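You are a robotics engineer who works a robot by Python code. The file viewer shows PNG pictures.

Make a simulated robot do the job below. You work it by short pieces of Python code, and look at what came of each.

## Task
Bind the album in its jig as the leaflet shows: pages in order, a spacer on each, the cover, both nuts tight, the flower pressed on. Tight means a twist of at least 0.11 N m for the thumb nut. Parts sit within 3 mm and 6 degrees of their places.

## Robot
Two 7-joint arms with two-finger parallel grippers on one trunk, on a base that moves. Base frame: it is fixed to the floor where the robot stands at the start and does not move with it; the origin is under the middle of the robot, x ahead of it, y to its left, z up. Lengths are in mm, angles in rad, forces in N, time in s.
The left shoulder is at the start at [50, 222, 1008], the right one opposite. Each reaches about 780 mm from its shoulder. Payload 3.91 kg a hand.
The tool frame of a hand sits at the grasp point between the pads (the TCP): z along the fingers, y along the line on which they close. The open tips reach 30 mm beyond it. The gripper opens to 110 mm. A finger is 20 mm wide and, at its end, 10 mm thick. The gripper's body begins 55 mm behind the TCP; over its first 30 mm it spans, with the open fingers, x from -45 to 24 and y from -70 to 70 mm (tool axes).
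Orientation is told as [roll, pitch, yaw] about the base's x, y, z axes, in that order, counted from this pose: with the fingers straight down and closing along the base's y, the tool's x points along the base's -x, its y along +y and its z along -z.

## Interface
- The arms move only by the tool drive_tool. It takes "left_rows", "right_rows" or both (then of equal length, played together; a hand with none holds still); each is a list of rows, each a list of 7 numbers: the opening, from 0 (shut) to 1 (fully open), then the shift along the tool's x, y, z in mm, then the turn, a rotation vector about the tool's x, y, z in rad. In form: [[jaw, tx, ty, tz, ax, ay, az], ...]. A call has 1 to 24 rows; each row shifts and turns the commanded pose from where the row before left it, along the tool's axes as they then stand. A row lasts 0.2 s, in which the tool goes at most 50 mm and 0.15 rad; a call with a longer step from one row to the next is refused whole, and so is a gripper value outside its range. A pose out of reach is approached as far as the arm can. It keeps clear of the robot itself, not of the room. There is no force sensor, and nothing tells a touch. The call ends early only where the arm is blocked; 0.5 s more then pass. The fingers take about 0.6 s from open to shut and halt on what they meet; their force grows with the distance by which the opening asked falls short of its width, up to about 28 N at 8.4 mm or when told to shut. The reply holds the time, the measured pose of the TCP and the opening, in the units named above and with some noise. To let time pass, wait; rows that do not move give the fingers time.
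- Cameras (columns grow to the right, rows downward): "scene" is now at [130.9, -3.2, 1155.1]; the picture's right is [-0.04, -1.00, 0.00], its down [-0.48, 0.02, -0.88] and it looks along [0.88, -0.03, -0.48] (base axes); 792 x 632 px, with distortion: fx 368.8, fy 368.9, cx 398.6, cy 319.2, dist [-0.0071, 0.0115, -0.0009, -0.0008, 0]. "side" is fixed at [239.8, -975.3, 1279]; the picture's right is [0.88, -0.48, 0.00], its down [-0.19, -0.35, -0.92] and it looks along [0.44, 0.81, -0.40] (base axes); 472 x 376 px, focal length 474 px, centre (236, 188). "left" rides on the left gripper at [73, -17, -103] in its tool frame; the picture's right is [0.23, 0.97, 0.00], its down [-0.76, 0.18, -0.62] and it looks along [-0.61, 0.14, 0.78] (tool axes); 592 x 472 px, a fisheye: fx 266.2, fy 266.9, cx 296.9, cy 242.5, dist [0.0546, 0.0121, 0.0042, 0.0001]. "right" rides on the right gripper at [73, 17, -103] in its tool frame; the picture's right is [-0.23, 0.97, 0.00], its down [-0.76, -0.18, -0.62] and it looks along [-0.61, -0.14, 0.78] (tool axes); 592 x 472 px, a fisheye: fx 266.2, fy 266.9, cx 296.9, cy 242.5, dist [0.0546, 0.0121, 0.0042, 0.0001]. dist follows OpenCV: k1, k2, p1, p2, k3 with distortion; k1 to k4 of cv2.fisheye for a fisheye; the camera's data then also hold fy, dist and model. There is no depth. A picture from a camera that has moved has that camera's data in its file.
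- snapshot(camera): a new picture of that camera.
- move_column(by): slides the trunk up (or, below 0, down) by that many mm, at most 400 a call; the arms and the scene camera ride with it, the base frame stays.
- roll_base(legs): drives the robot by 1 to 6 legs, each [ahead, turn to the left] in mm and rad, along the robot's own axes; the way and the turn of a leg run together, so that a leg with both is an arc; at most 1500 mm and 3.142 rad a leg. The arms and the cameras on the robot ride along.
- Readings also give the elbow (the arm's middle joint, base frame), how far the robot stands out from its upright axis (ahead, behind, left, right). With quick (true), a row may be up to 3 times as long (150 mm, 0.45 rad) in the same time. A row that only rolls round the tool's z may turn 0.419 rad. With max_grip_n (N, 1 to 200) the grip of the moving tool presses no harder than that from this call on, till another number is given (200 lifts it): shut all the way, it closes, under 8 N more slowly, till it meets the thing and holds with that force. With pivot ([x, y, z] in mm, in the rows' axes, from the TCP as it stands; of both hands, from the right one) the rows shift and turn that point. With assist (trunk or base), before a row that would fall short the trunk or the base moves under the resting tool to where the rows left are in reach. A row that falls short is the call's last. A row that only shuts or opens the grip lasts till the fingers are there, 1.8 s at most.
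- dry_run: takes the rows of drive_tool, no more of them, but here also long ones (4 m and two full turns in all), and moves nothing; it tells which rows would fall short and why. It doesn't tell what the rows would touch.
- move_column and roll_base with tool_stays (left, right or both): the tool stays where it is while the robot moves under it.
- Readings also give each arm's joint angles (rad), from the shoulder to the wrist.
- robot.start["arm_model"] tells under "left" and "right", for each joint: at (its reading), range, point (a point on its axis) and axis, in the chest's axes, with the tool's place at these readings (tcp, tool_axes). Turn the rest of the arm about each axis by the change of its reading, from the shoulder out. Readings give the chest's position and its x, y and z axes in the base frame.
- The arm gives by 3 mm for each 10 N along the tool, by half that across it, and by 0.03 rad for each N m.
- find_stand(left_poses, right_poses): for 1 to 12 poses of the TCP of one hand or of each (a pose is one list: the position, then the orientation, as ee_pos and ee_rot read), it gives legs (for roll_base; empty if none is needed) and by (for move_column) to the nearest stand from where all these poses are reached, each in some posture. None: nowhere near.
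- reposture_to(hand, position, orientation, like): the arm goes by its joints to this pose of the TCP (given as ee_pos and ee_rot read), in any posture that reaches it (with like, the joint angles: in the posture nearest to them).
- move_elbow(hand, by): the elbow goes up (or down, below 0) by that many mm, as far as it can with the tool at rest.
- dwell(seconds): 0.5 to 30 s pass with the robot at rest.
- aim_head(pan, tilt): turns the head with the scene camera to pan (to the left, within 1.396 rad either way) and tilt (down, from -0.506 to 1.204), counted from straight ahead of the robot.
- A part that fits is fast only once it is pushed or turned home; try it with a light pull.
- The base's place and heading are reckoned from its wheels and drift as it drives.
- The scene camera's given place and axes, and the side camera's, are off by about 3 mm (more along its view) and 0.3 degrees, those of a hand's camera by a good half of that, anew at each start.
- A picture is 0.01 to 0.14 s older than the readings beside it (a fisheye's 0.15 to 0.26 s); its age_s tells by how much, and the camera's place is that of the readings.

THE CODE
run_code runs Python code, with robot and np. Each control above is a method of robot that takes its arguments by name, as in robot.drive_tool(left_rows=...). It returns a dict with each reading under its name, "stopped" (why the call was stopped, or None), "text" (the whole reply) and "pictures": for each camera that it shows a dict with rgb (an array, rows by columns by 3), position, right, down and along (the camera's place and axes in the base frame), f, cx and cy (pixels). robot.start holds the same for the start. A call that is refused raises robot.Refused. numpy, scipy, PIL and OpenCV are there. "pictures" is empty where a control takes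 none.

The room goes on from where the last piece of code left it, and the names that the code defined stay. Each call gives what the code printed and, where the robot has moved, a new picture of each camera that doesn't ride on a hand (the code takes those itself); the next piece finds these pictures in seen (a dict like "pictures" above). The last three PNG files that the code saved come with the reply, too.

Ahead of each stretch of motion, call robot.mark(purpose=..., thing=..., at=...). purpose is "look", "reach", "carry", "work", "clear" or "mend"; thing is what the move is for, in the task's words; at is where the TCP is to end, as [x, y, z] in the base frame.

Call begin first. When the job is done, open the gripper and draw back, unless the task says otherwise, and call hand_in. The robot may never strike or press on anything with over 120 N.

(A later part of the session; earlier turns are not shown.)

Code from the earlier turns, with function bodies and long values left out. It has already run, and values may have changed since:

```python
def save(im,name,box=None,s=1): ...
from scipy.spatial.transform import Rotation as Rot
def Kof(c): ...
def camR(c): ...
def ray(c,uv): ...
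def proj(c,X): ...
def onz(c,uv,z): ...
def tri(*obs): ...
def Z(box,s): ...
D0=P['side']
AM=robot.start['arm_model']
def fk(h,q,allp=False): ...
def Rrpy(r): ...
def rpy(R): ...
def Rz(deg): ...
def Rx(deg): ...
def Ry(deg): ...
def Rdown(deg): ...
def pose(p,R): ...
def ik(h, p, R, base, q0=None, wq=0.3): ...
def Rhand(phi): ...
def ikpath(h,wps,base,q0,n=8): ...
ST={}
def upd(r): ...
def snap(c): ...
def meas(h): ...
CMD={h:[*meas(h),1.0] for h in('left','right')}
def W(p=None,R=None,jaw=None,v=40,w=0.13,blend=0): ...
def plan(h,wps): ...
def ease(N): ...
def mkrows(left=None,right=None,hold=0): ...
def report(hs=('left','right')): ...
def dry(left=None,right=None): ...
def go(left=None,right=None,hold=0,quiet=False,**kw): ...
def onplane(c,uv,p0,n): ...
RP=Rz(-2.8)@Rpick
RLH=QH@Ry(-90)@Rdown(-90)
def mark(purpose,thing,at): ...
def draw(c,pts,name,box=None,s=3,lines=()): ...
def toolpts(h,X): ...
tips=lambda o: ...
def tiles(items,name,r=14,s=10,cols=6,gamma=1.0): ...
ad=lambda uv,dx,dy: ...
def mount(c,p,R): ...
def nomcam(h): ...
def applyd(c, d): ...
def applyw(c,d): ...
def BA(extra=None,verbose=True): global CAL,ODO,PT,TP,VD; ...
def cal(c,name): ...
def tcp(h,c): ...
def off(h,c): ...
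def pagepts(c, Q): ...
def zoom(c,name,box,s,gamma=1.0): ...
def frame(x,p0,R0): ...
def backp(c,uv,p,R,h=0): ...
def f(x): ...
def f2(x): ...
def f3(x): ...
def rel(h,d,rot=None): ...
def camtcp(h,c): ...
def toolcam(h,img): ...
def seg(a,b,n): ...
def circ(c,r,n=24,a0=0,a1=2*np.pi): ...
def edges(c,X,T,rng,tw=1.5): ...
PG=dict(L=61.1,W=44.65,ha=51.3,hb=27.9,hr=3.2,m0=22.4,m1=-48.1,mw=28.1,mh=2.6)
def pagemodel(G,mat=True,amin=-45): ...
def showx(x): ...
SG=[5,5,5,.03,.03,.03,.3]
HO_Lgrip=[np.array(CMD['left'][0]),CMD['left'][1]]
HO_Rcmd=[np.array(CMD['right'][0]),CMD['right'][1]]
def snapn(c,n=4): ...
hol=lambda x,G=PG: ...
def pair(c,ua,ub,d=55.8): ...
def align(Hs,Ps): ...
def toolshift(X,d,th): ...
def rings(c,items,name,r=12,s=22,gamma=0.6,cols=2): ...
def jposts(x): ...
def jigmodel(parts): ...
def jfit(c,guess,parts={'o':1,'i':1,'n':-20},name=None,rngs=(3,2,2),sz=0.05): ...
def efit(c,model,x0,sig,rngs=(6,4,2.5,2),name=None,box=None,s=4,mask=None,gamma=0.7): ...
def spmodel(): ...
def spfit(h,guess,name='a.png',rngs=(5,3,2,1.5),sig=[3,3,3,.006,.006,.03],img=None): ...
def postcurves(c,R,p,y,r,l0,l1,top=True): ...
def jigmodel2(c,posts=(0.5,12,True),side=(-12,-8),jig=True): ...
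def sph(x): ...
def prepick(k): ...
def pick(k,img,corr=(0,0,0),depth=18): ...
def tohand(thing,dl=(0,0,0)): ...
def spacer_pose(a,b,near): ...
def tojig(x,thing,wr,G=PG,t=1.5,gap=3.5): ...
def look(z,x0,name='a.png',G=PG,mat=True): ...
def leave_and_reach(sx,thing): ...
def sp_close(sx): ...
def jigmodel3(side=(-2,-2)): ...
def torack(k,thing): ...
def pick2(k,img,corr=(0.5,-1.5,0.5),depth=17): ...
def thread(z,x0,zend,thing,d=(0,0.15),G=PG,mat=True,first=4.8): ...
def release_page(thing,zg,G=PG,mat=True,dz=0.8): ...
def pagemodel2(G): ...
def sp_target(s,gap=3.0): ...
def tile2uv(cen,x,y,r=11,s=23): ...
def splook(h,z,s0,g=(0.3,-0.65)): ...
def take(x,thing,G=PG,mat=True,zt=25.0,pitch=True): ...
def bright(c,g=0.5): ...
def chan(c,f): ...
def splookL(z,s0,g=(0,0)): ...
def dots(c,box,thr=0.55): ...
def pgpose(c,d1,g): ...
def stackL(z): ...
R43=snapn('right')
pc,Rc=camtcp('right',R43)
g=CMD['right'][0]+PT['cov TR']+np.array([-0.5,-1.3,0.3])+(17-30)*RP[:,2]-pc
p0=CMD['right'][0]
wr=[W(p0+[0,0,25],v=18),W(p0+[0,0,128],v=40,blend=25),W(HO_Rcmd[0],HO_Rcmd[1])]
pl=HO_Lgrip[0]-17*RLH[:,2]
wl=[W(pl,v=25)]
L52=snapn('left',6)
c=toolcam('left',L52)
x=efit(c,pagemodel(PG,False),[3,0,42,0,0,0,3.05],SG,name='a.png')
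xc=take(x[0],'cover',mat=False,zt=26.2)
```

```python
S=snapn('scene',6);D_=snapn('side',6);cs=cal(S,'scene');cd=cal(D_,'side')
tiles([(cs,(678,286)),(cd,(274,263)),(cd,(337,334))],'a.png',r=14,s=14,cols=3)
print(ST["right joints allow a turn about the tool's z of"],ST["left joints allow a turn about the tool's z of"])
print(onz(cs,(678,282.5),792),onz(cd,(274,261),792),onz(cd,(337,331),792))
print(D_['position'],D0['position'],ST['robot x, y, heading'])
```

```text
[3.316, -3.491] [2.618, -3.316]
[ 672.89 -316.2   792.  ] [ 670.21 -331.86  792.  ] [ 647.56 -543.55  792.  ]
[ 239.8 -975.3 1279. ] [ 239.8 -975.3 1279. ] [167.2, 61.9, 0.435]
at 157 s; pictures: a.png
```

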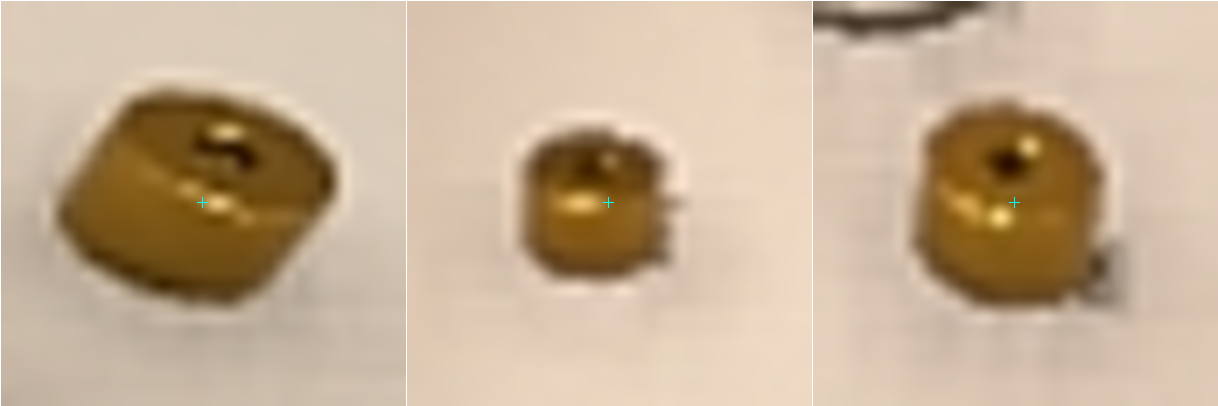

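```python
for z in(792,794):
    print(onz(cs,(679.7,282.4),z),onz(cd,(272.9,259.9),z),onz(cd,(336.8,330.9),z))
base=[168.2,64.9,0.435,1008]
q=ST['right_joint angles'];print(q,np.array(AM['right']['range']).T)
pb=rel('right',[0,0,-40])[0]
for yaw in(-21,-60,-100):
    print('yaw',yaw)
    q1=ikpath('right',[('back',pb,HO_Rcmd[1]),('via',[650,-200,975],Rdown(yaw)),('nut1',[673,-319,815],Rdown(yaw)),('up',[673,-319,950],Rdown(yaw)),('via',[620,100,950],Rdown(30)),('far post',[599,337,850],Rdown(60)),('t1',[599,337,850],Rdown(-60)),('t2',[599,337,850],Rdown(-160)),('t3',[599,337,850],Rdown(-250))],base,q)
```

```text
[ 673.06 -318.68  792.  ] [ 670.47 -327.58  792.  ] [ 647.44 -543.23  792.  ]
[ 670.73 -316.27  794.  ] [ 668.7  -330.25  794.  ] [ 645.76 -545.01  794.  ]
[1.398, 1.033, -1.203, 1.672, -0.504, 1.349, -0.047] [[-1.15 -0.4  -2.57  0.03 -2.86 -2.01 -3.  ]
 [ 2.97  2.57  2.57  2.51  2.86  2.01  3.  ]]
yaw -21
   right back [ 1.57  1.07 -1.4   1.56 -0.4   1.44 -0.15] 0.0 [ 558. -276. 1012.]
   right via [ 2.77  1.49 -2.29  1.84 -1.35  2.01 -1.97] 0.2 [ 456. -372. 1039.]
   right nut1 [ 0.54  1.88 -0.82  1.69 -1.33  1.29 -2.45] 1.0 [ 403. -388. 1081.]
   right up [ 0.39  2.06 -0.45  1.59 -1.13  1.55 -2.53] 0.0 [ 389. -372. 1136.]
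   right via [-0.87  2.5   1.09  1.77 -1.04  1.46 -2.26] 0.0 [ 554. -180. 1162.]
   right far post [-1.15  2.57  1.22  1.85 -1.28  1.09 -2.57] 171.4 [ 587. -147. 1108.]
   right t1 [-1.15  2.57  1.22  1.85 -1.28  1.09 -0.47] 171.4 [ 587. -147. 1108.]
   right t2 [-1.15  2.57  1.22  1.85 -1.28  1.09  1.27] 171.4 [ 587. -147. 1108.]
   right t3 [-1.15  2.57  1.22  1.85 -1.28  1.09  2.84] 171.4 [ 587. -147. 1108.]
yaw -60
   right back [ 1.57  1.07 -1.4   1.56 -0.4   1.44 -0.15] 0.0 [ 558. -276. 1012.]
   right via [ 2.77  1.49 -2.29  1.84 -1.35  2.01 -1.29] 0.2 [ 456. -372. 1039.]
   right nut1 [ 0.39  1.93 -0.75  1.69 -1.26  1.22 -1.79] 1.0 [ 407. -381. 1099.]
   right up [ 0.33  2.12 -0.46  1.59 -1.06  1.49 -1.88] 0.0 [ 388. -363. 1153.]
   right via [-0.87  2.5   1.09  1.77 -1.04  1.46 -2.26] 0.0 [ 554. -180. 1162.]
   right far post [-1.15  2.57  1.22  1.85 -1.28  1.09 -2.57] 171.4 [ 587. -147. 1108.]
   right t1 [-1.15  2.57  1.22  1.85 -1.28  1.09 -0.47] 171.4 [ 587. -147. 1108.]
   right t2 [-1.15  2.57  1.22  1.85 -1.28  1.09  1.27] 171.4 [ 587. -147. 1108.]
   right t3 [-1.15  2.57  1.22  1.85 -1.28  1.09  2.84] 171.4 [ 587. -147. 1108.]
yaw -100
   right back [ 1.57  1.07 -1.4   1.56 -0.4   1.44 -0.15] 0.0 [ 558. -276. 1012.]
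   right via [ 2.77  1.49 -2.29  1.84 -1.35  2.01 -0.6 ] 0.2 [ 456. -372. 1039.]
   right nut1 [ 0.37  1.94 -0.74  1.69 -1.25  1.21 -1.1 ] 1.0 [ 408. -380. 1102.]
   right up [ 0.32  2.13 -0.47  1.59 -1.04  1.48 -1.19] 0.0 [ 388. -362. 1156.]
   right via [-0.87  2.5   1.1   1.77 -1.04  1.46 -2.26] 0.0 [ 554. -180. 1162.]
   right far post [-1.15  2.57  1.22  1.85 -1.28  1.09 -2.57] 171.4 [ 587. -147. 1108.]
   right t1 [-1.15  2.57  1.22  1.85 -1.28  1.09 -0.47] 171.4 [ 587. -147. 1108.]
   right t2 [-1.15  2.57  1.22  1.85 -1.28  1.09  1.27] 171.4 [ 587. -147. 1108.]
   right t3 [-1.15  2.57  1.22  1.85 -1.28  1.09  2.84] 171.4 [ 587. -147. 1108.]
at 157 s; pictures: none, as the robot has not moved
```

```python
PT['nut1']=np.array([672,-318,793.]);PT['nut2']=np.array([649,-535,793.])
RN=Rdown(-60)
wr=[W(pb,v=25,blend=15),W([672,-150,950],Rdown(-75),jaw=44/110,v=45,blend=60),W([672,-318,852],RN,v=35)]
dry(right=wr)
print(robot.dry_run(right_rows=[[0.4,*(CMD['right'][1].T@(np.array([672,-318,852])-CMD['right'][0])),*Rot.from_matrix(CMD['right'][1].T@RN).as_rotvec()]])['text'])
```

```text
rows 19
every row is in reach
every row is in reach
at 157 s; pictures: scene, side
```

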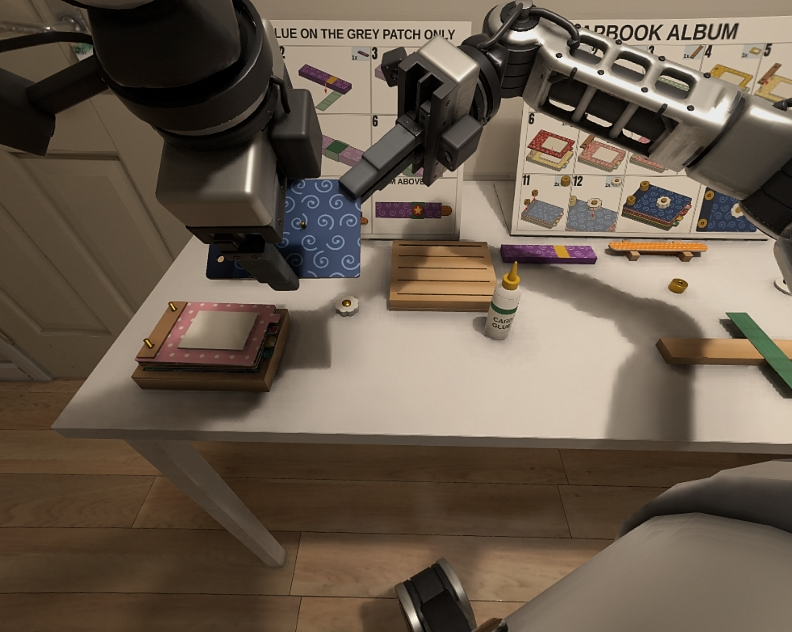

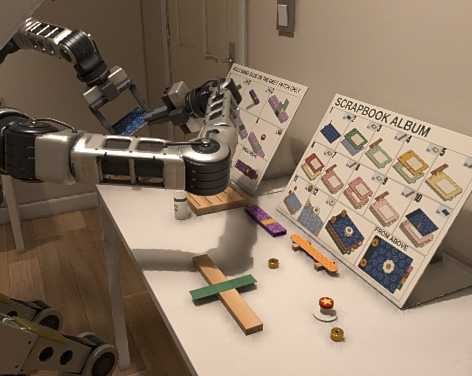

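```python
zc=tojig(xc,'cover',wr,t=2.4)
print(zc)
c,xc2,jj,e=look(zc,xc,mat=False)
save(bright(c,.7)['rgb'],'c.png',None,2)
```

```text
left pos [570.1 284.  864.1] meas-cmd [ 2.01  1.19 -0.58] rot mrad [1. 1. 1.] open 89.3 q [1.834, 0.288, -1.761, 1.515, 1.829, -1.477, -0.857] elb [348.6, 465.7, 1077.5]
right pos [ 676.2 -318.3  852.3] meas-cmd [ 4.2 -0.3  0.3] rot mrad [-2. -5.  0.] open 43.1 q [1.405, 1.759, -1.316, 1.672, -1.534, 1.656, -1.742] elb [401.5, -398.1, 1017.5]
t 162.4 chest [168.2, 65.0, 1004.6]
31.612485804297577
page pos [ 3.38  0.02 26.63] rot deg [ 0.49  0.91 -0.06] extra [3.08] med 0.29 inl 0.81
jig pos [54.93  1.33 31.61] rot deg [ 0.44  0.   -0.16] extra [18.6  10.71 53.43 45.52 30.51] med 0.11 inl 0.81
[[0.21 1.36 5.82]
 [0.3  1.36 5.77]]
at 162 s; pictures: scene, side, b.png, a.png, c.png
```

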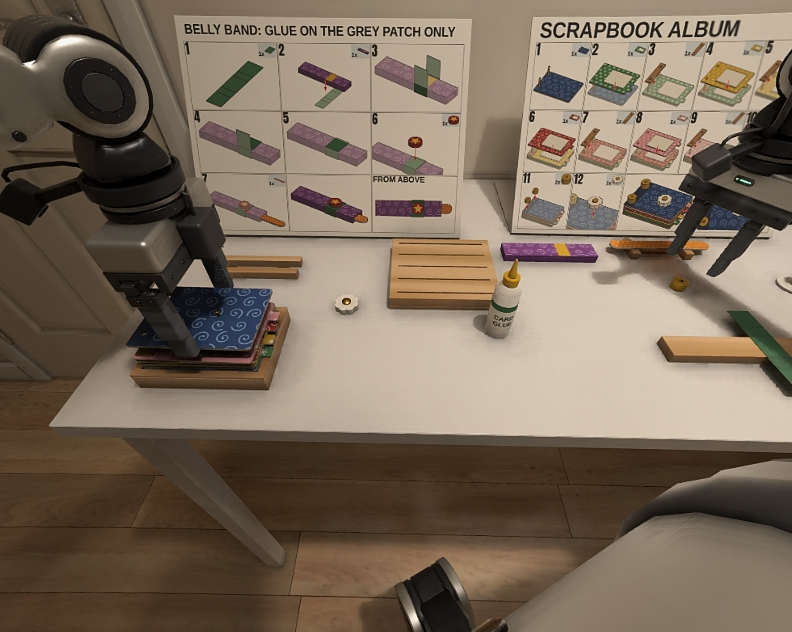

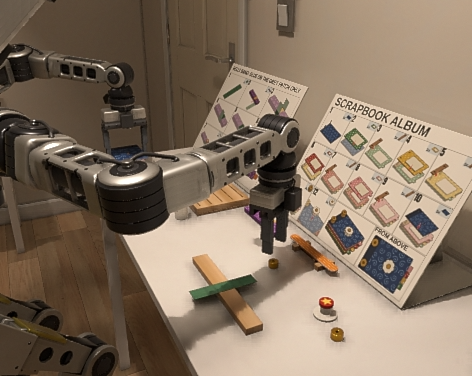

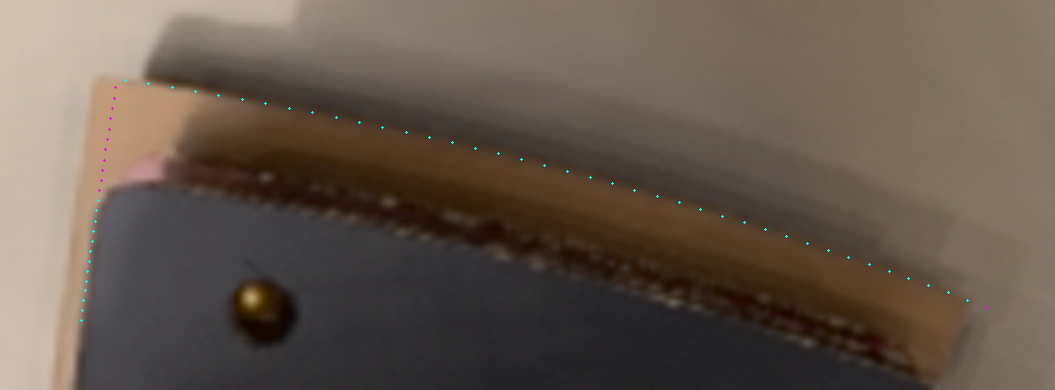

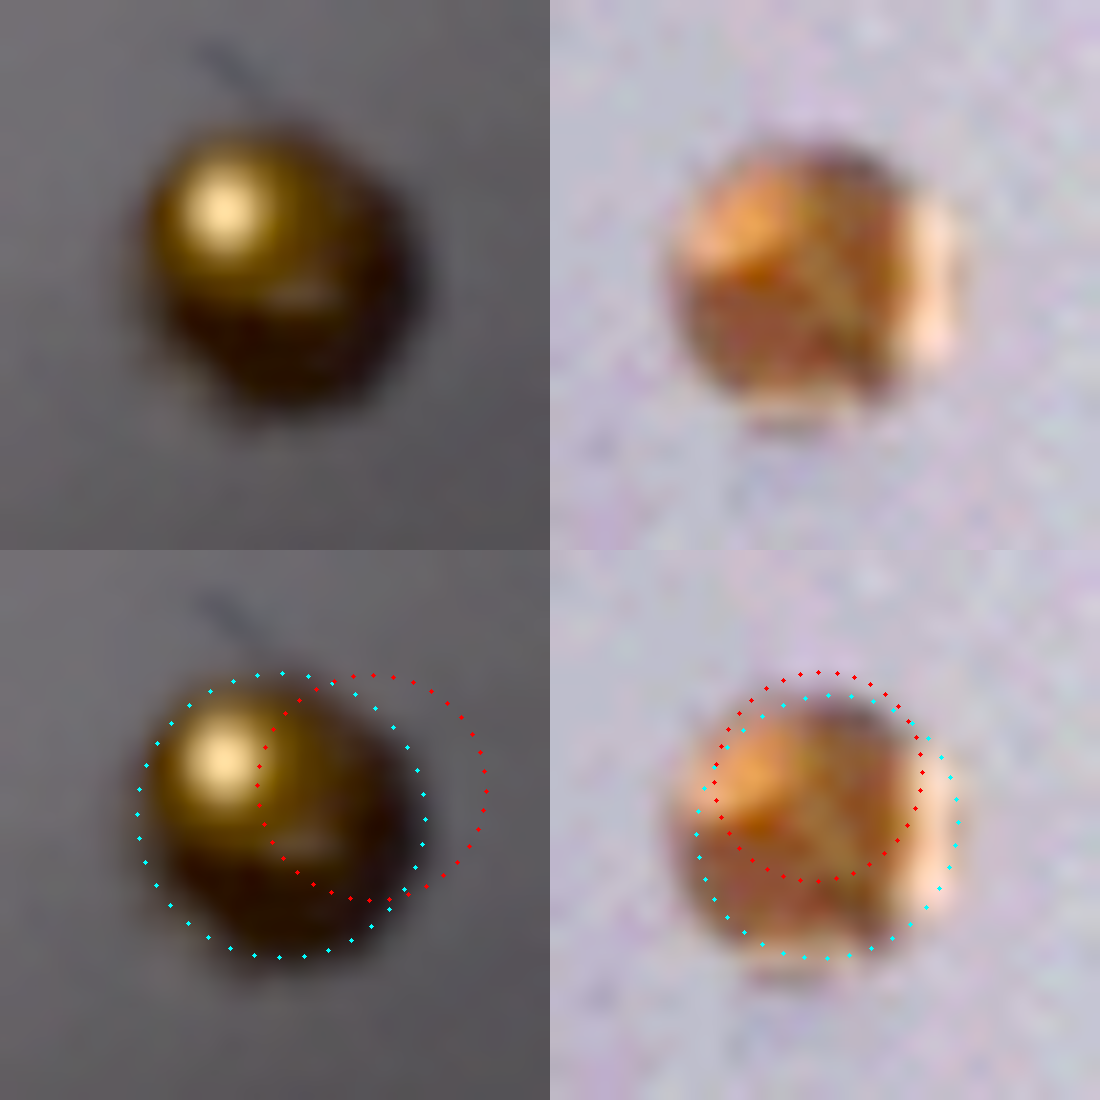

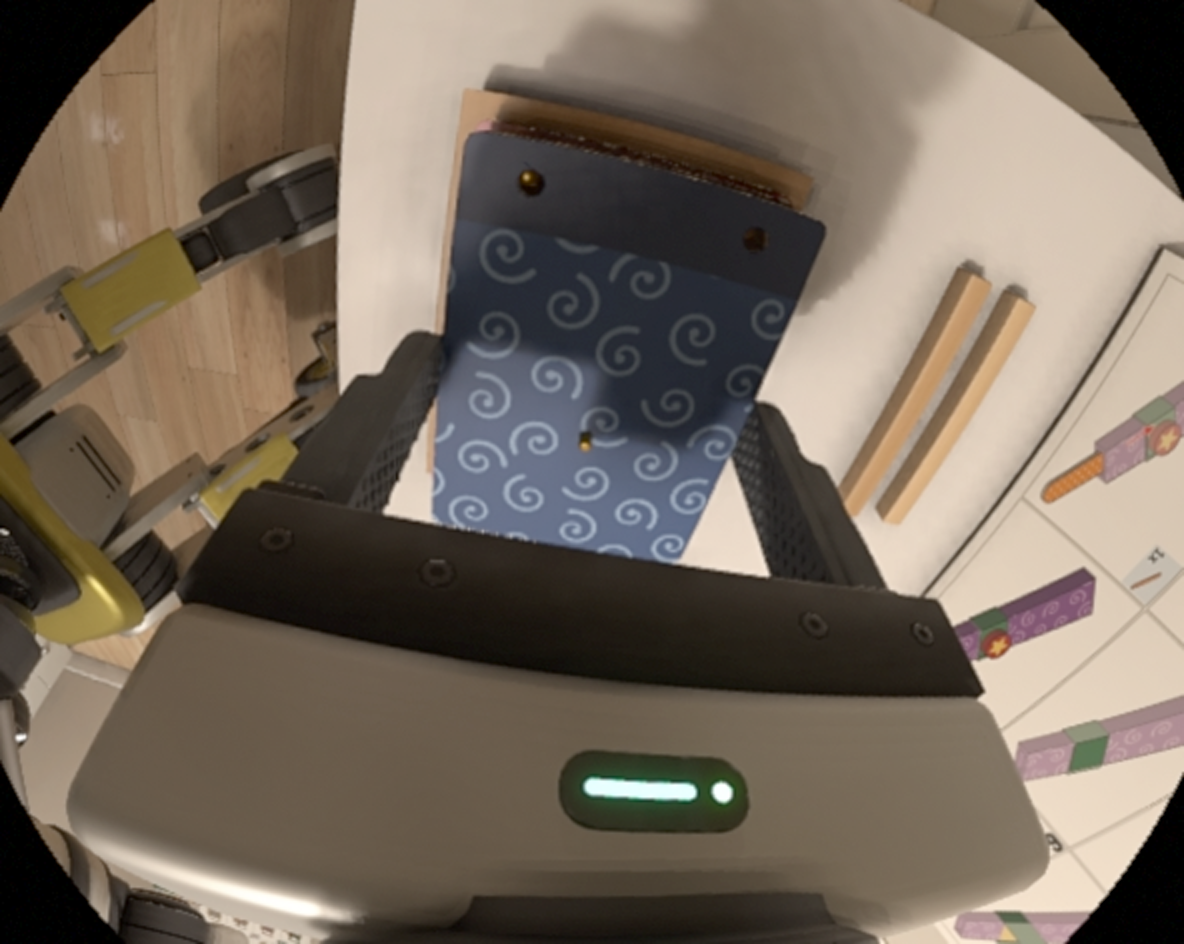

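```python
def covmodel(x):
    G=PG;L_,W_=G['L'],G['W']
    S=[seg((L_-5,-W_,0),(14,-W_,0),24),seg((-25,-W_,0),(-50,-W_,0),12),seg((L_-5,W_,0),(14,W_,0),24),seg((-25,W_,0),(-55,W_,0),12),seg((L_,-W_+5,0),(L_,W_-5,0),16),
       circ((G['ha'],-G['hb'],0),x[6]),circ((G['ha'],G['hb'],0),x[6])]
    R=Rot.from_rotvec(x[3:6]).as_matrix()
    return np.vstack([a for a,b in S])@R.T+x[:3],np.vstack([b for a,b in S])@R.T
def lookc(z,x0,gy=-1.0,gx=0,img=None,far=-1):
    L=snapn('left',8) if img is None else img;c=toolcam('left',L);cb=bright(c,.6)
    x=efit(cb,covmodel,x0,[1,1,1,.01,.01,.01,.1],rngs=(2,1.5),name='c.png',gamma=1);print('cover',showx(x))
    H=hol(x[0]);j=jfit(c,[H.mean(0)[0]+gx,H.mean(0)[1]+gy,z],parts={'o':1,'n':-10,'f':13.5},rngs=(2.5,2,1.5),name='b.png',sz=1);print('jig',showx(j))
    Pp=jposts(j[0]);print(Pp-H)
    rings(c,[(H[i],[(H[i],3.1,(0,255,255)),(Pp[i],2.5,(255,0,0))]) for i in(0,1)],'a.png')
    return c,x[0],j[0],Pp-H
c,xc2,jj,e=lookc(31.6,xc,gy=-1.8)
```

```text
cover pos [ 3.28 -0.02 26.76] rot deg [ 0.23  0.6  -0.09] extra [2.96] med 0.19 inl 0.88
jig pos [54.9  -1.01 30.23] rot deg [ 0.44  0.01 -0.09] extra [18.6  10.71 53.43 45.52 30.51] med 0.10 inl 0.97
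[[ 0.32 -0.92  3.91]
 [ 0.33 -0.92  4.12]]
at 162 s; pictures: c.png, b.png, a.png
```

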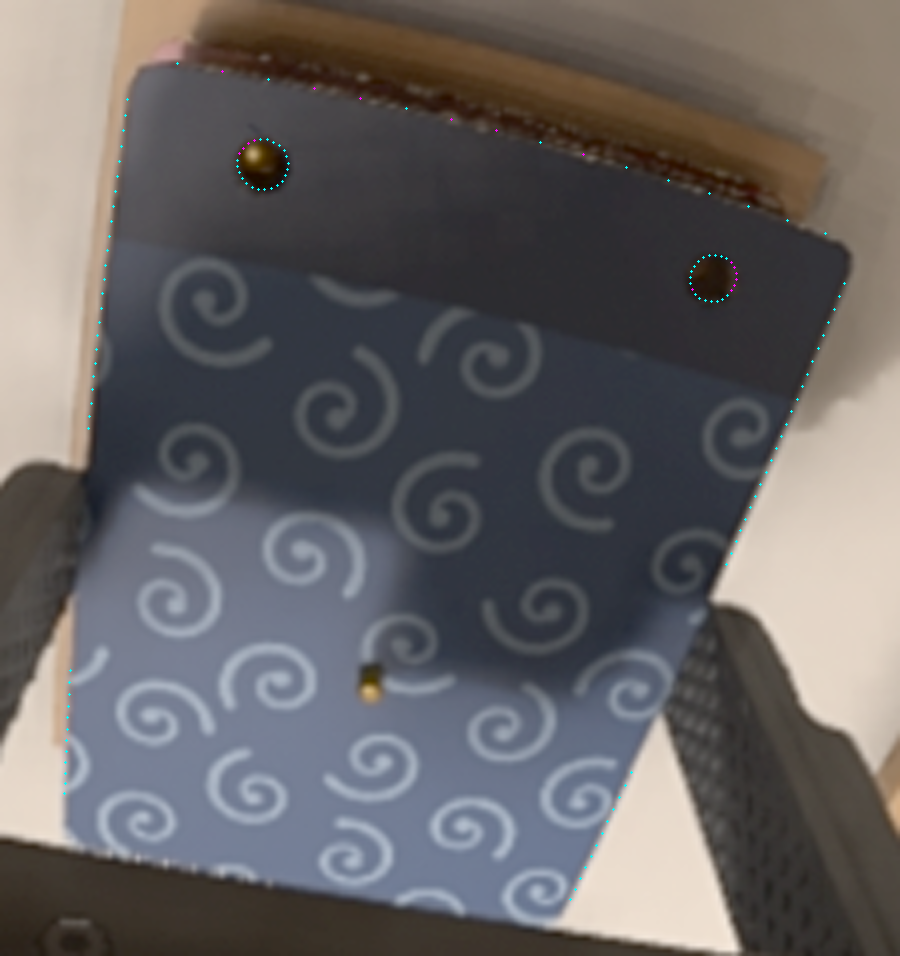

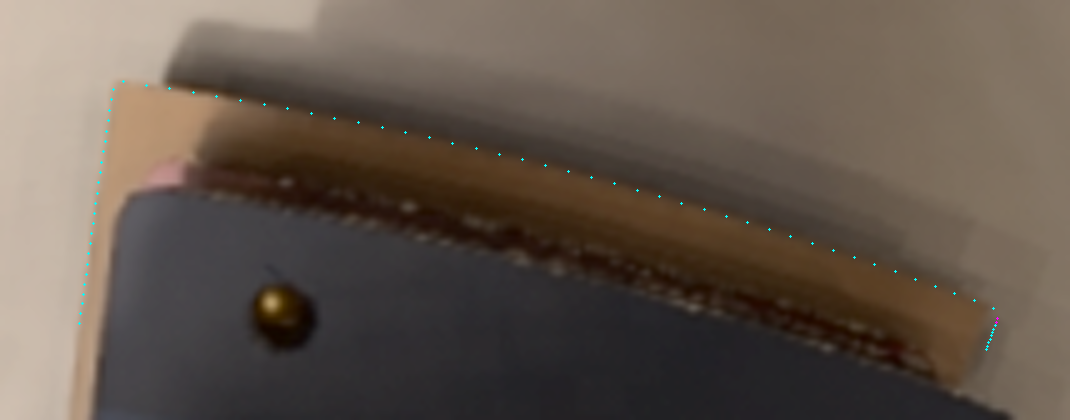

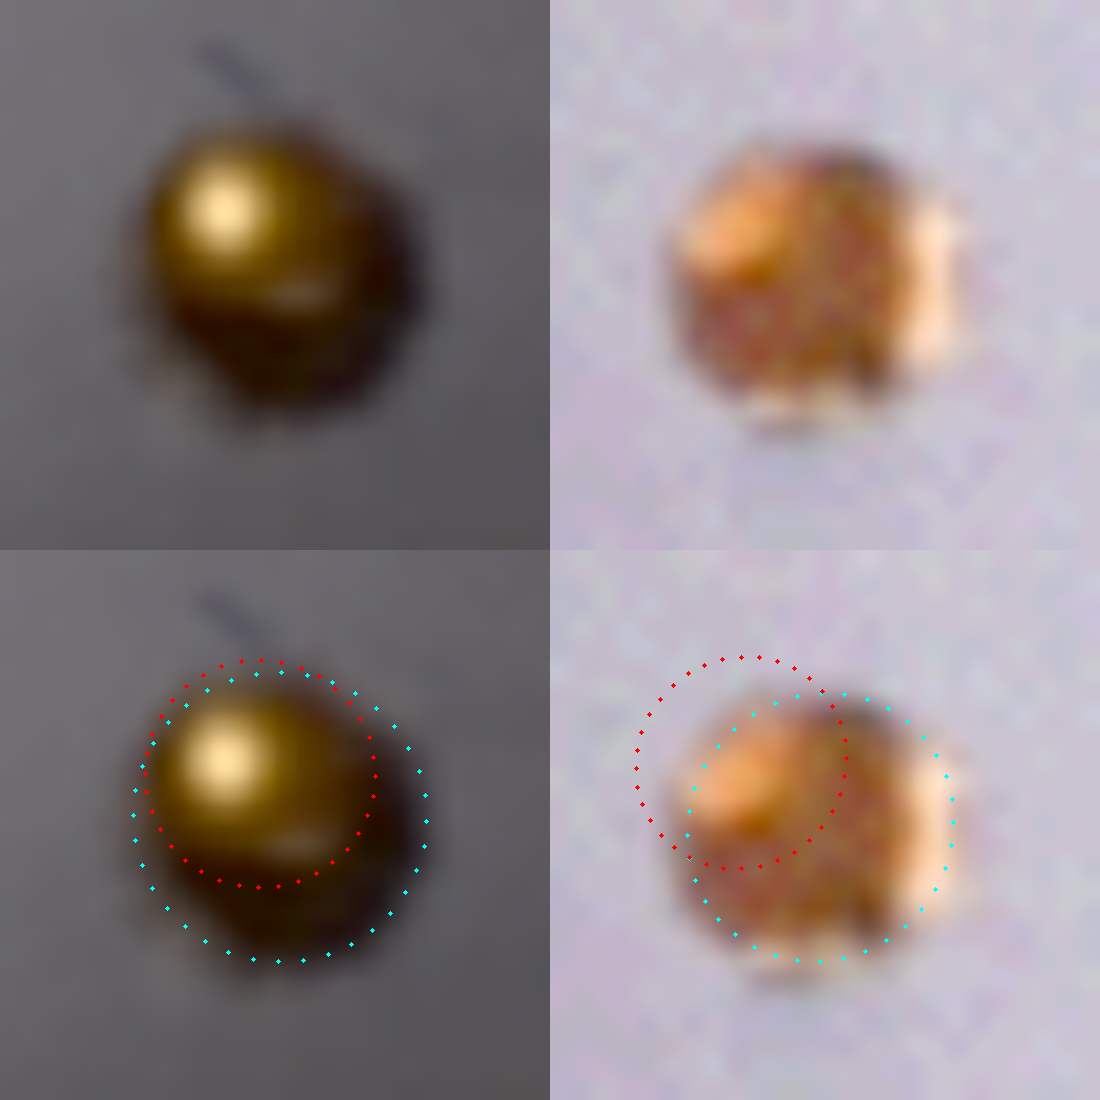

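```python
p,R=rel('left',[0.25,-1.1,0.5]);go(left=[W(p,R,v=2)],hold=2)
c,xc2,jj,e=lookc(30,xc2,gy=0)
```

```text
left pos [568.9 284.  864.7] meas-cmd [1.9  0.89 0.52] rot mrad [1. 1. 1.] open 89.3 q [1.834, 0.29, -1.761, 1.52, 1.827, -1.473, -0.855] elb [349.5, 467.2, 1077.8]
t 163.1 chest [168.2, 65.0, 1004.6]
cover pos [ 3.28 -0.03 26.71] rot deg [ 0.25  0.53 -0.06] extra [2.98] med 0.19 inl 0.91
jig pos [54.96  0.05 28.76] rot deg [ 0.44  0.01 -0.19] extra [18.6  10.71 53.43 45.52 30.51] med 0.10 inl 0.96
[[0.32 0.13 2.43]
 [0.45 0.13 2.61]]
at 163 s; pictures: scene, side, c.png, b.png, a.png
```

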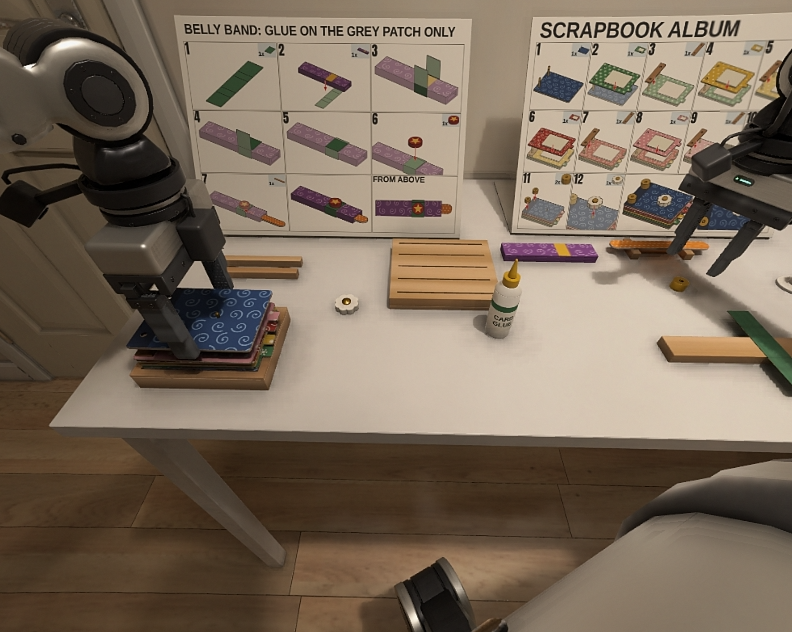

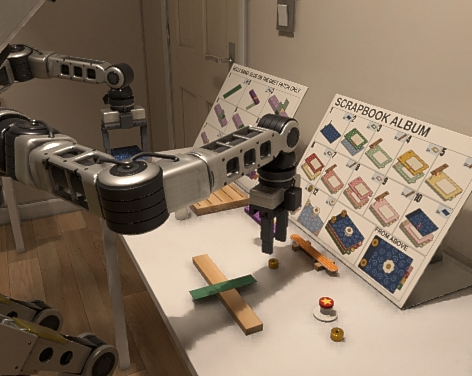

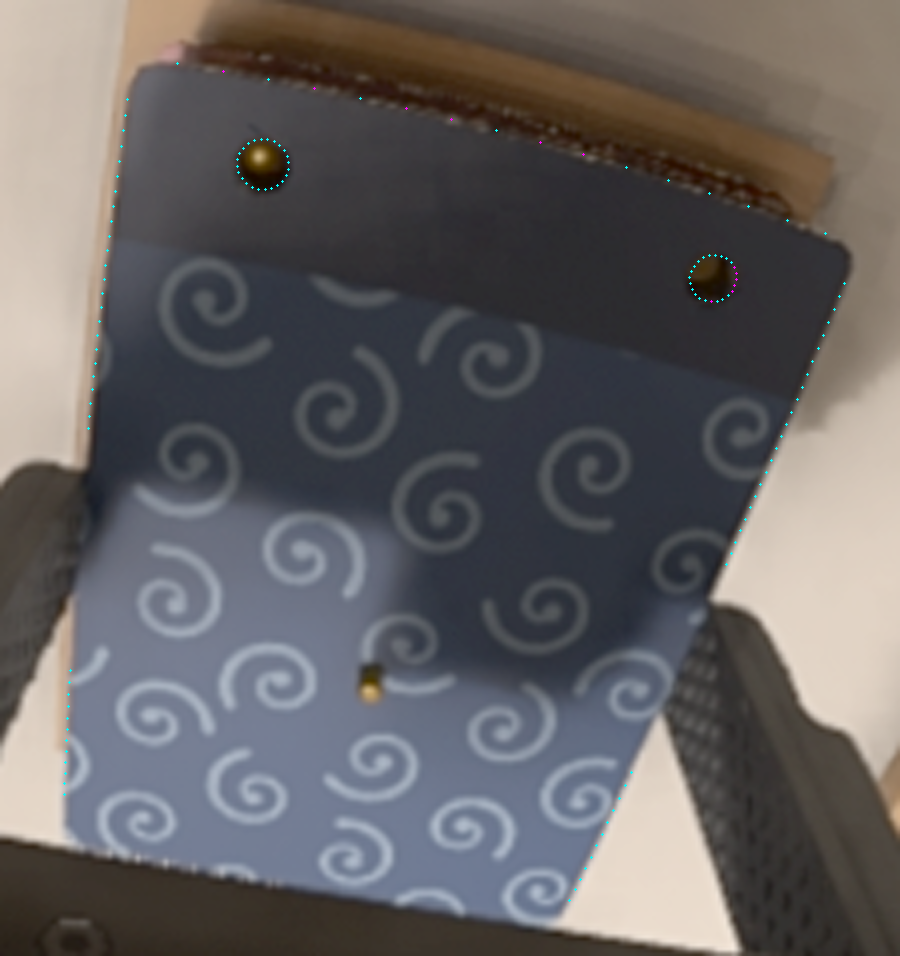

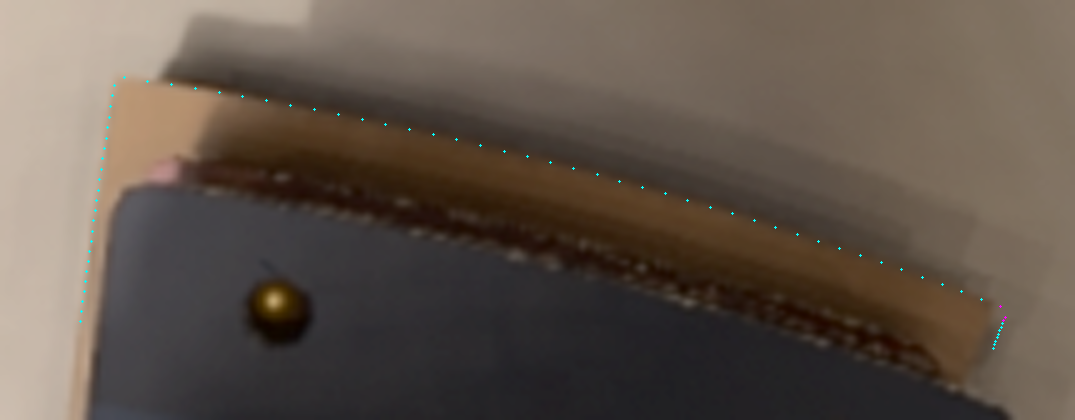

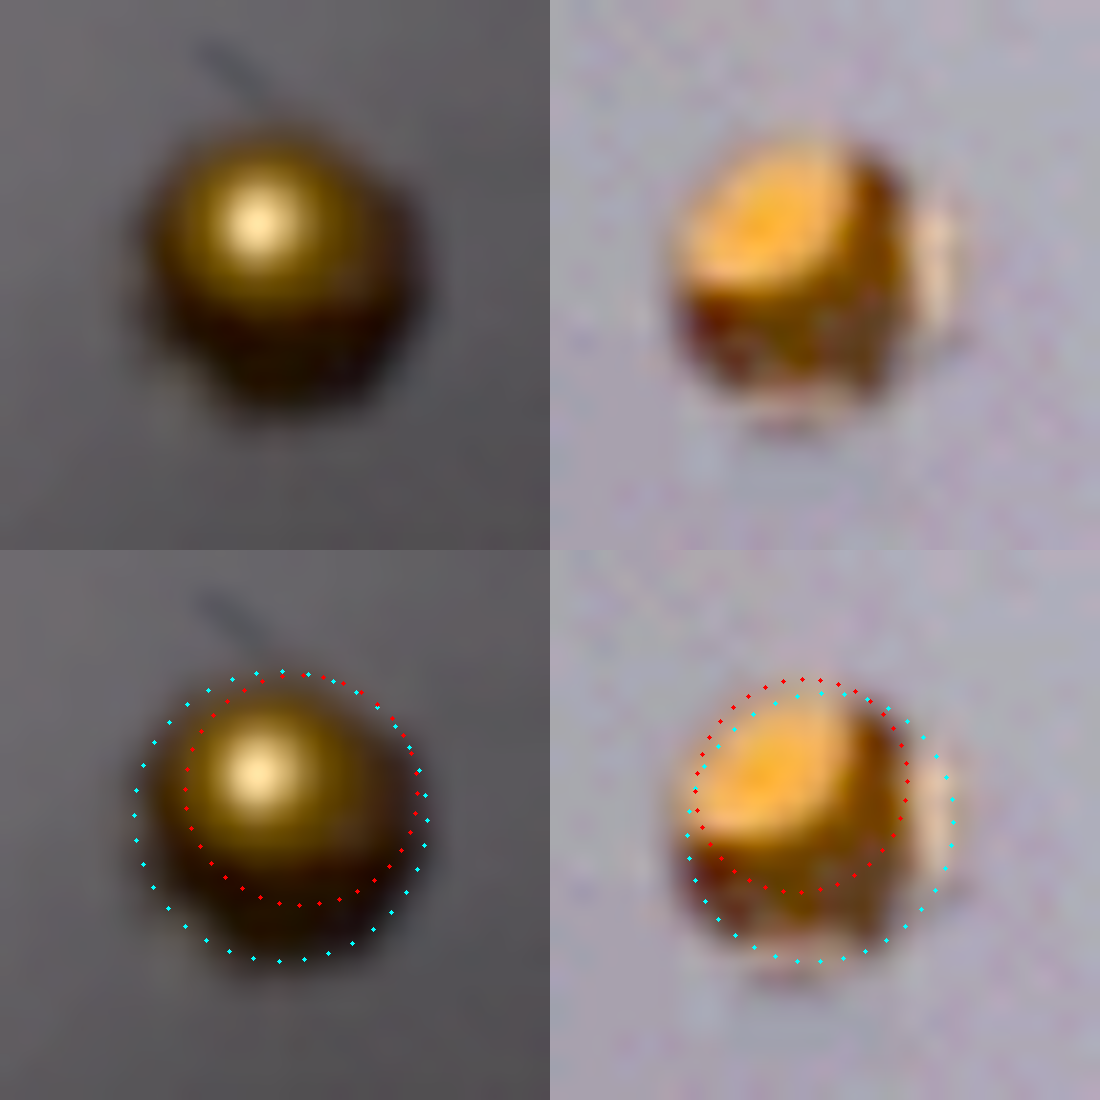

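```python
def lookc(z,x0,gy=-1.0,gx=0,img=None,far=-1):
    L=snapn('left',8) if img is None else img;c=toolcam('left',L);cb=bright(c,.6)
    x=efit(cb,covmodel,x0,[1,1,1,.01,.01,.01,.1],rngs=(2,1.5),name=None,gamma=1);print('cover',showx(x))
    H=hol(x[0]);j=jfit(c,[H.mean(0)[0]+gx,H.mean(0)[1]+gy,z],parts={'o':1,'n':-10},rngs=(2.5,2,1.5),name='b.png');print('jig',showx(j))
    Pp=jposts(j[0]);print(Pp-H)
    rings(c,[(H[i],[(H[i],3.1,(0,255,255)),(Pp[i],2.5,(255,0,0))]) for i in(0,1)],'a.png')
    return c,x[0],j[0],Pp-H
p,R=rel('left',[0.35,-0.5,2.3]);go(left=[W(p,R,v=2)],hold=2)
c,xc2,jj,e=lookc(meas('left')[0][2]-832.7,xc2,gy=0)
```

```text
left pos [568.9 284.6 862.5] meas-cmd [2.38 1.12 0.62] rot mrad [1. 1. 1.] open 89.3 q [1.831, 0.293, -1.763, 1.524, 1.824, -1.471, -0.855] elb [346.9, 468.4, 1077.2]
t 164.0 chest [168.2, 65.0, 1004.6]
cover pos [ 3.23 -0.06 26.7 ] rot deg [ 0.17  0.54 -0.08] extra [3.01] med 0.21 inl 0.91
jig pos [54.21  0.1  29.8 ] rot deg [ 0.44  0.   -0.21] extra [18.6  10.71 53.43 45.52 30.51] med 0.09 inl 0.97
[[-0.39  0.24  3.46]
 [-0.26  0.24  3.72]]
at 164 s; pictures: scene, side, b.png, a.png
```

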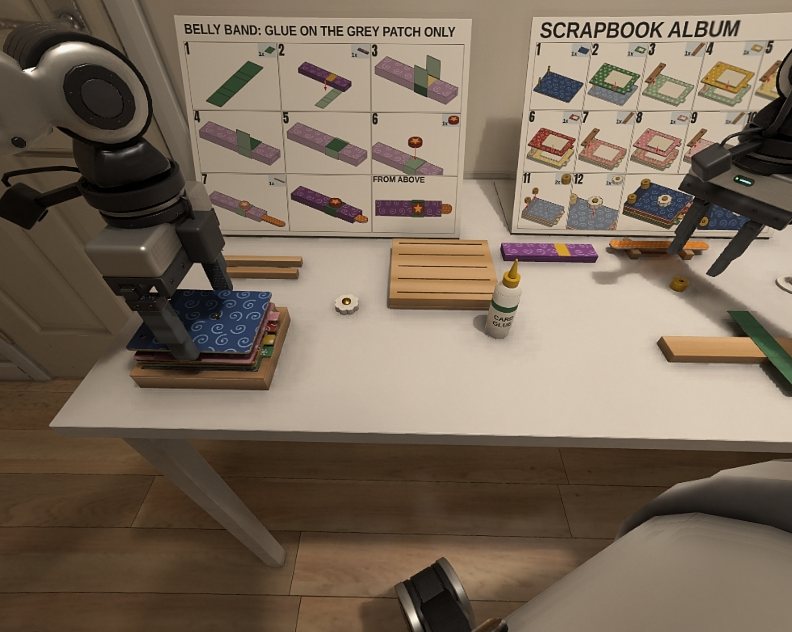

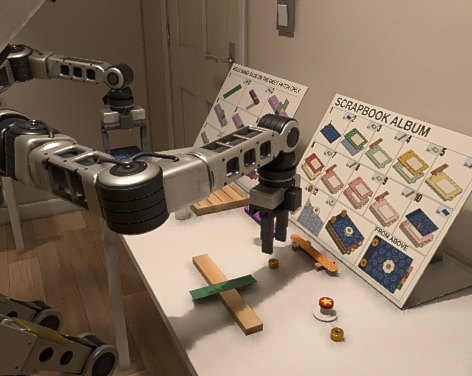

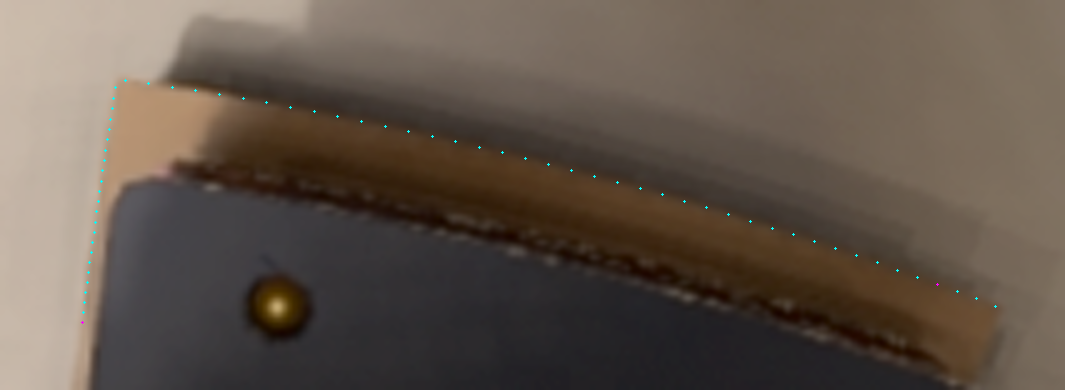

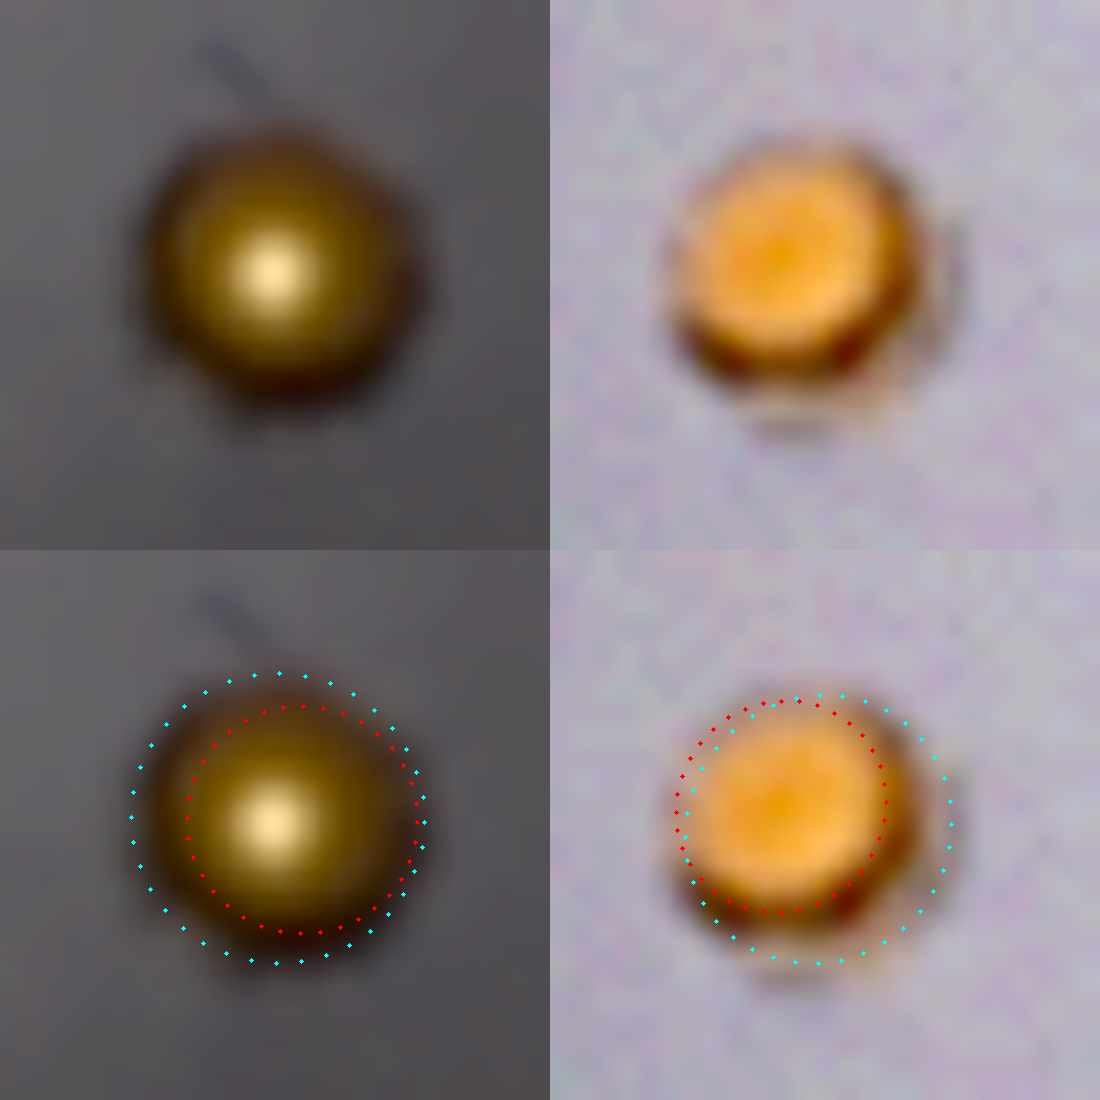

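```python
p,R=rel('left',[-0.2,0,5.2]);go(left=[W(p,R,v=2)],hold=2)
c,xc3,jj,e=lookc(meas('left')[0][2]-832.9,xc2,gy=0)
```

```text
left pos [568.9 284.1 857.8] meas-cmd [2.39 0.82 1.12] rot mrad [1. 1. 1.] open 89.3 q [1.822, 0.295, -1.766, 1.531, 1.817, -1.464, -0.85] elb [348.7, 465.4, 1074.2]
t 165.3 chest [168.2, 65.0, 1004.5]
cover pos [ 3.65  0.18 26.24] rot deg [ 1.23  0.72 -0.05] extra [2.7] med 0.23 inl 0.88
jig pos [54.81  0.9  24.9 ] rot deg [ 0.44  0.01 -0.18] extra [18.6  10.71 53.43 45.52 30.51] med 0.09 inl 0.98
[[-0.19  0.75 -0.31]
 [-0.08  0.76 -1.08]]
at 165 s; pictures: scene, side, b.png, a.png
```

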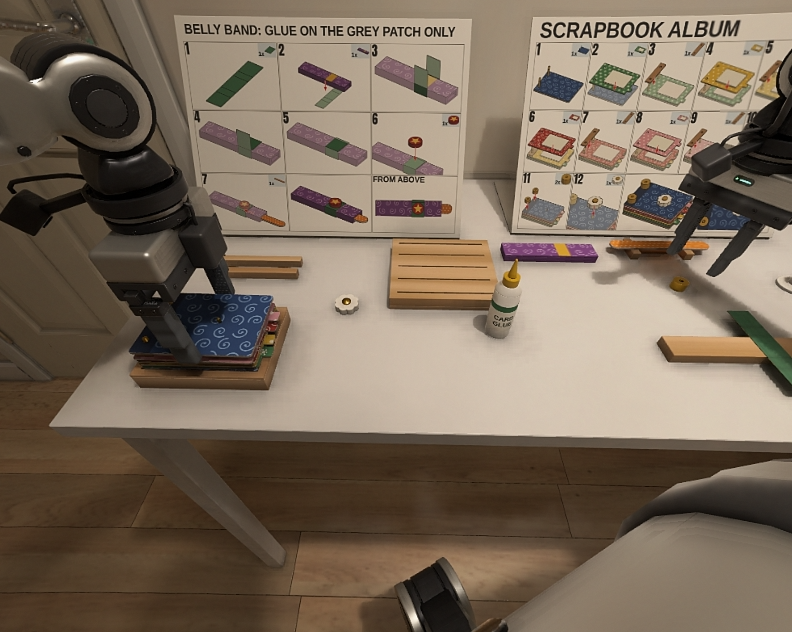

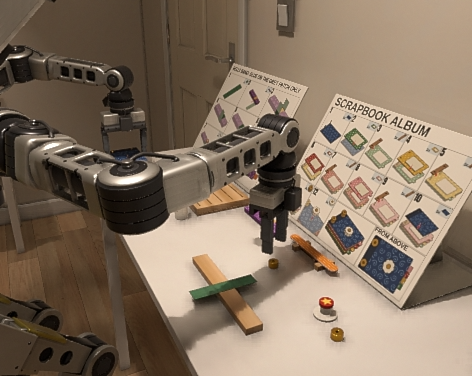

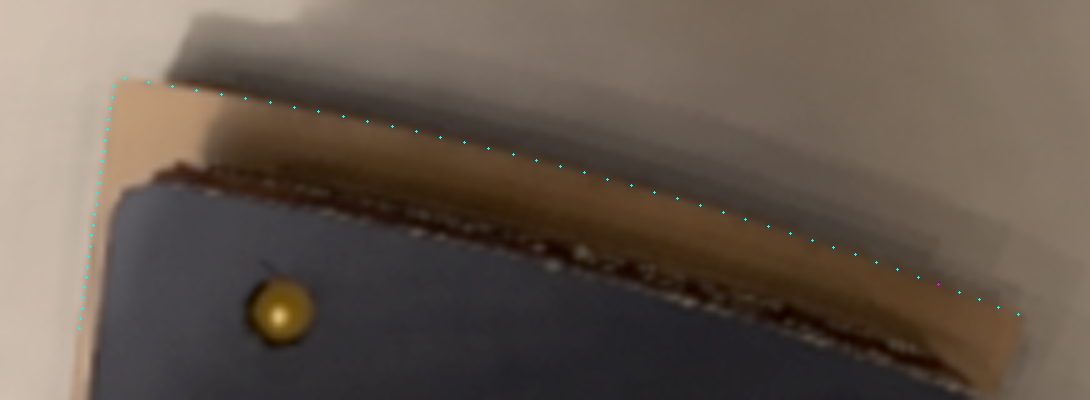

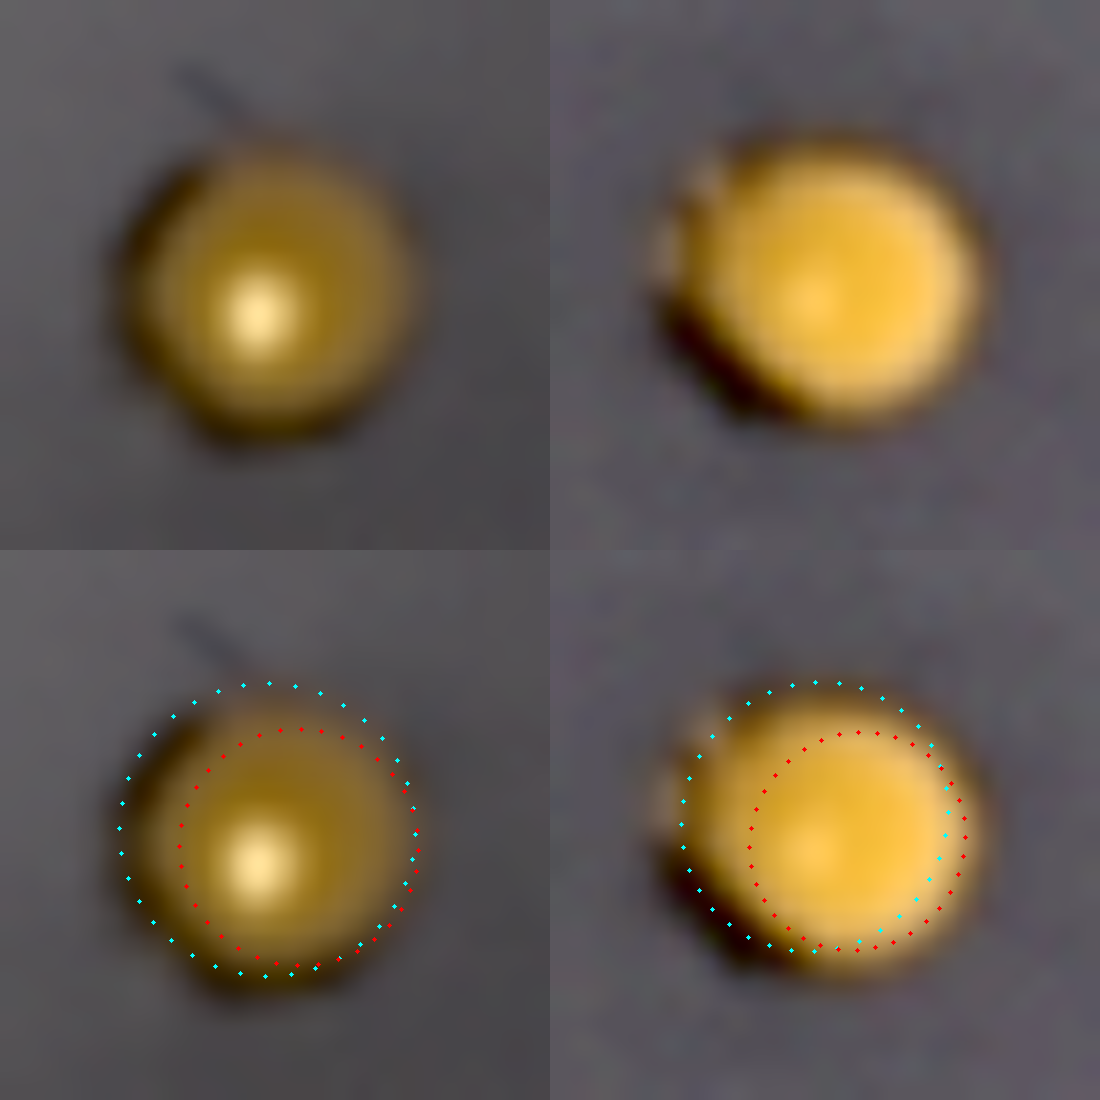

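```python
p,R=rel('left',[0,0.8,1.0]);p2=p+R@[0,0.1,4.8]
go(left=[W(p,R,v=2,blend=.5),W(p2,v=3)],hold=2)
c,xc4,jj,e=lookc(meas('left')[0][2]-832.9,xc2,gy=0)
S=snapn('scene');save(S['rgb'],'c.png',(120,280,310,400),6)
```

```text
left pos [568.6 284.  852.9] meas-cmd [1.19 0.76 2.02] rot mrad [-1.  1.  1.] open 89.3 q [1.813, 0.293, -1.768, 1.527, 1.81, -1.457, -0.852] elb [346.6, 468.0, 1073.4]
t 166.6 chest [168.1, 65.0, 1004.6]
cover pos [ 3.33 -0.14 26.87] rot deg [-0.34  0.74 -0.14] extra [2.8] med 0.22 inl 0.90
jig pos [54.56  0.1  20.  ] rot deg [ 0.44  0.   -0.17] extra [18.6  10.71 53.43 45.52 30.51] med 0.08 inl 1.00
[[-0.08  0.37 -6.59]
 [-0.05  0.37 -5.83]]
at 167 s; pictures: scene, side, b.png, a.png, c.png
```

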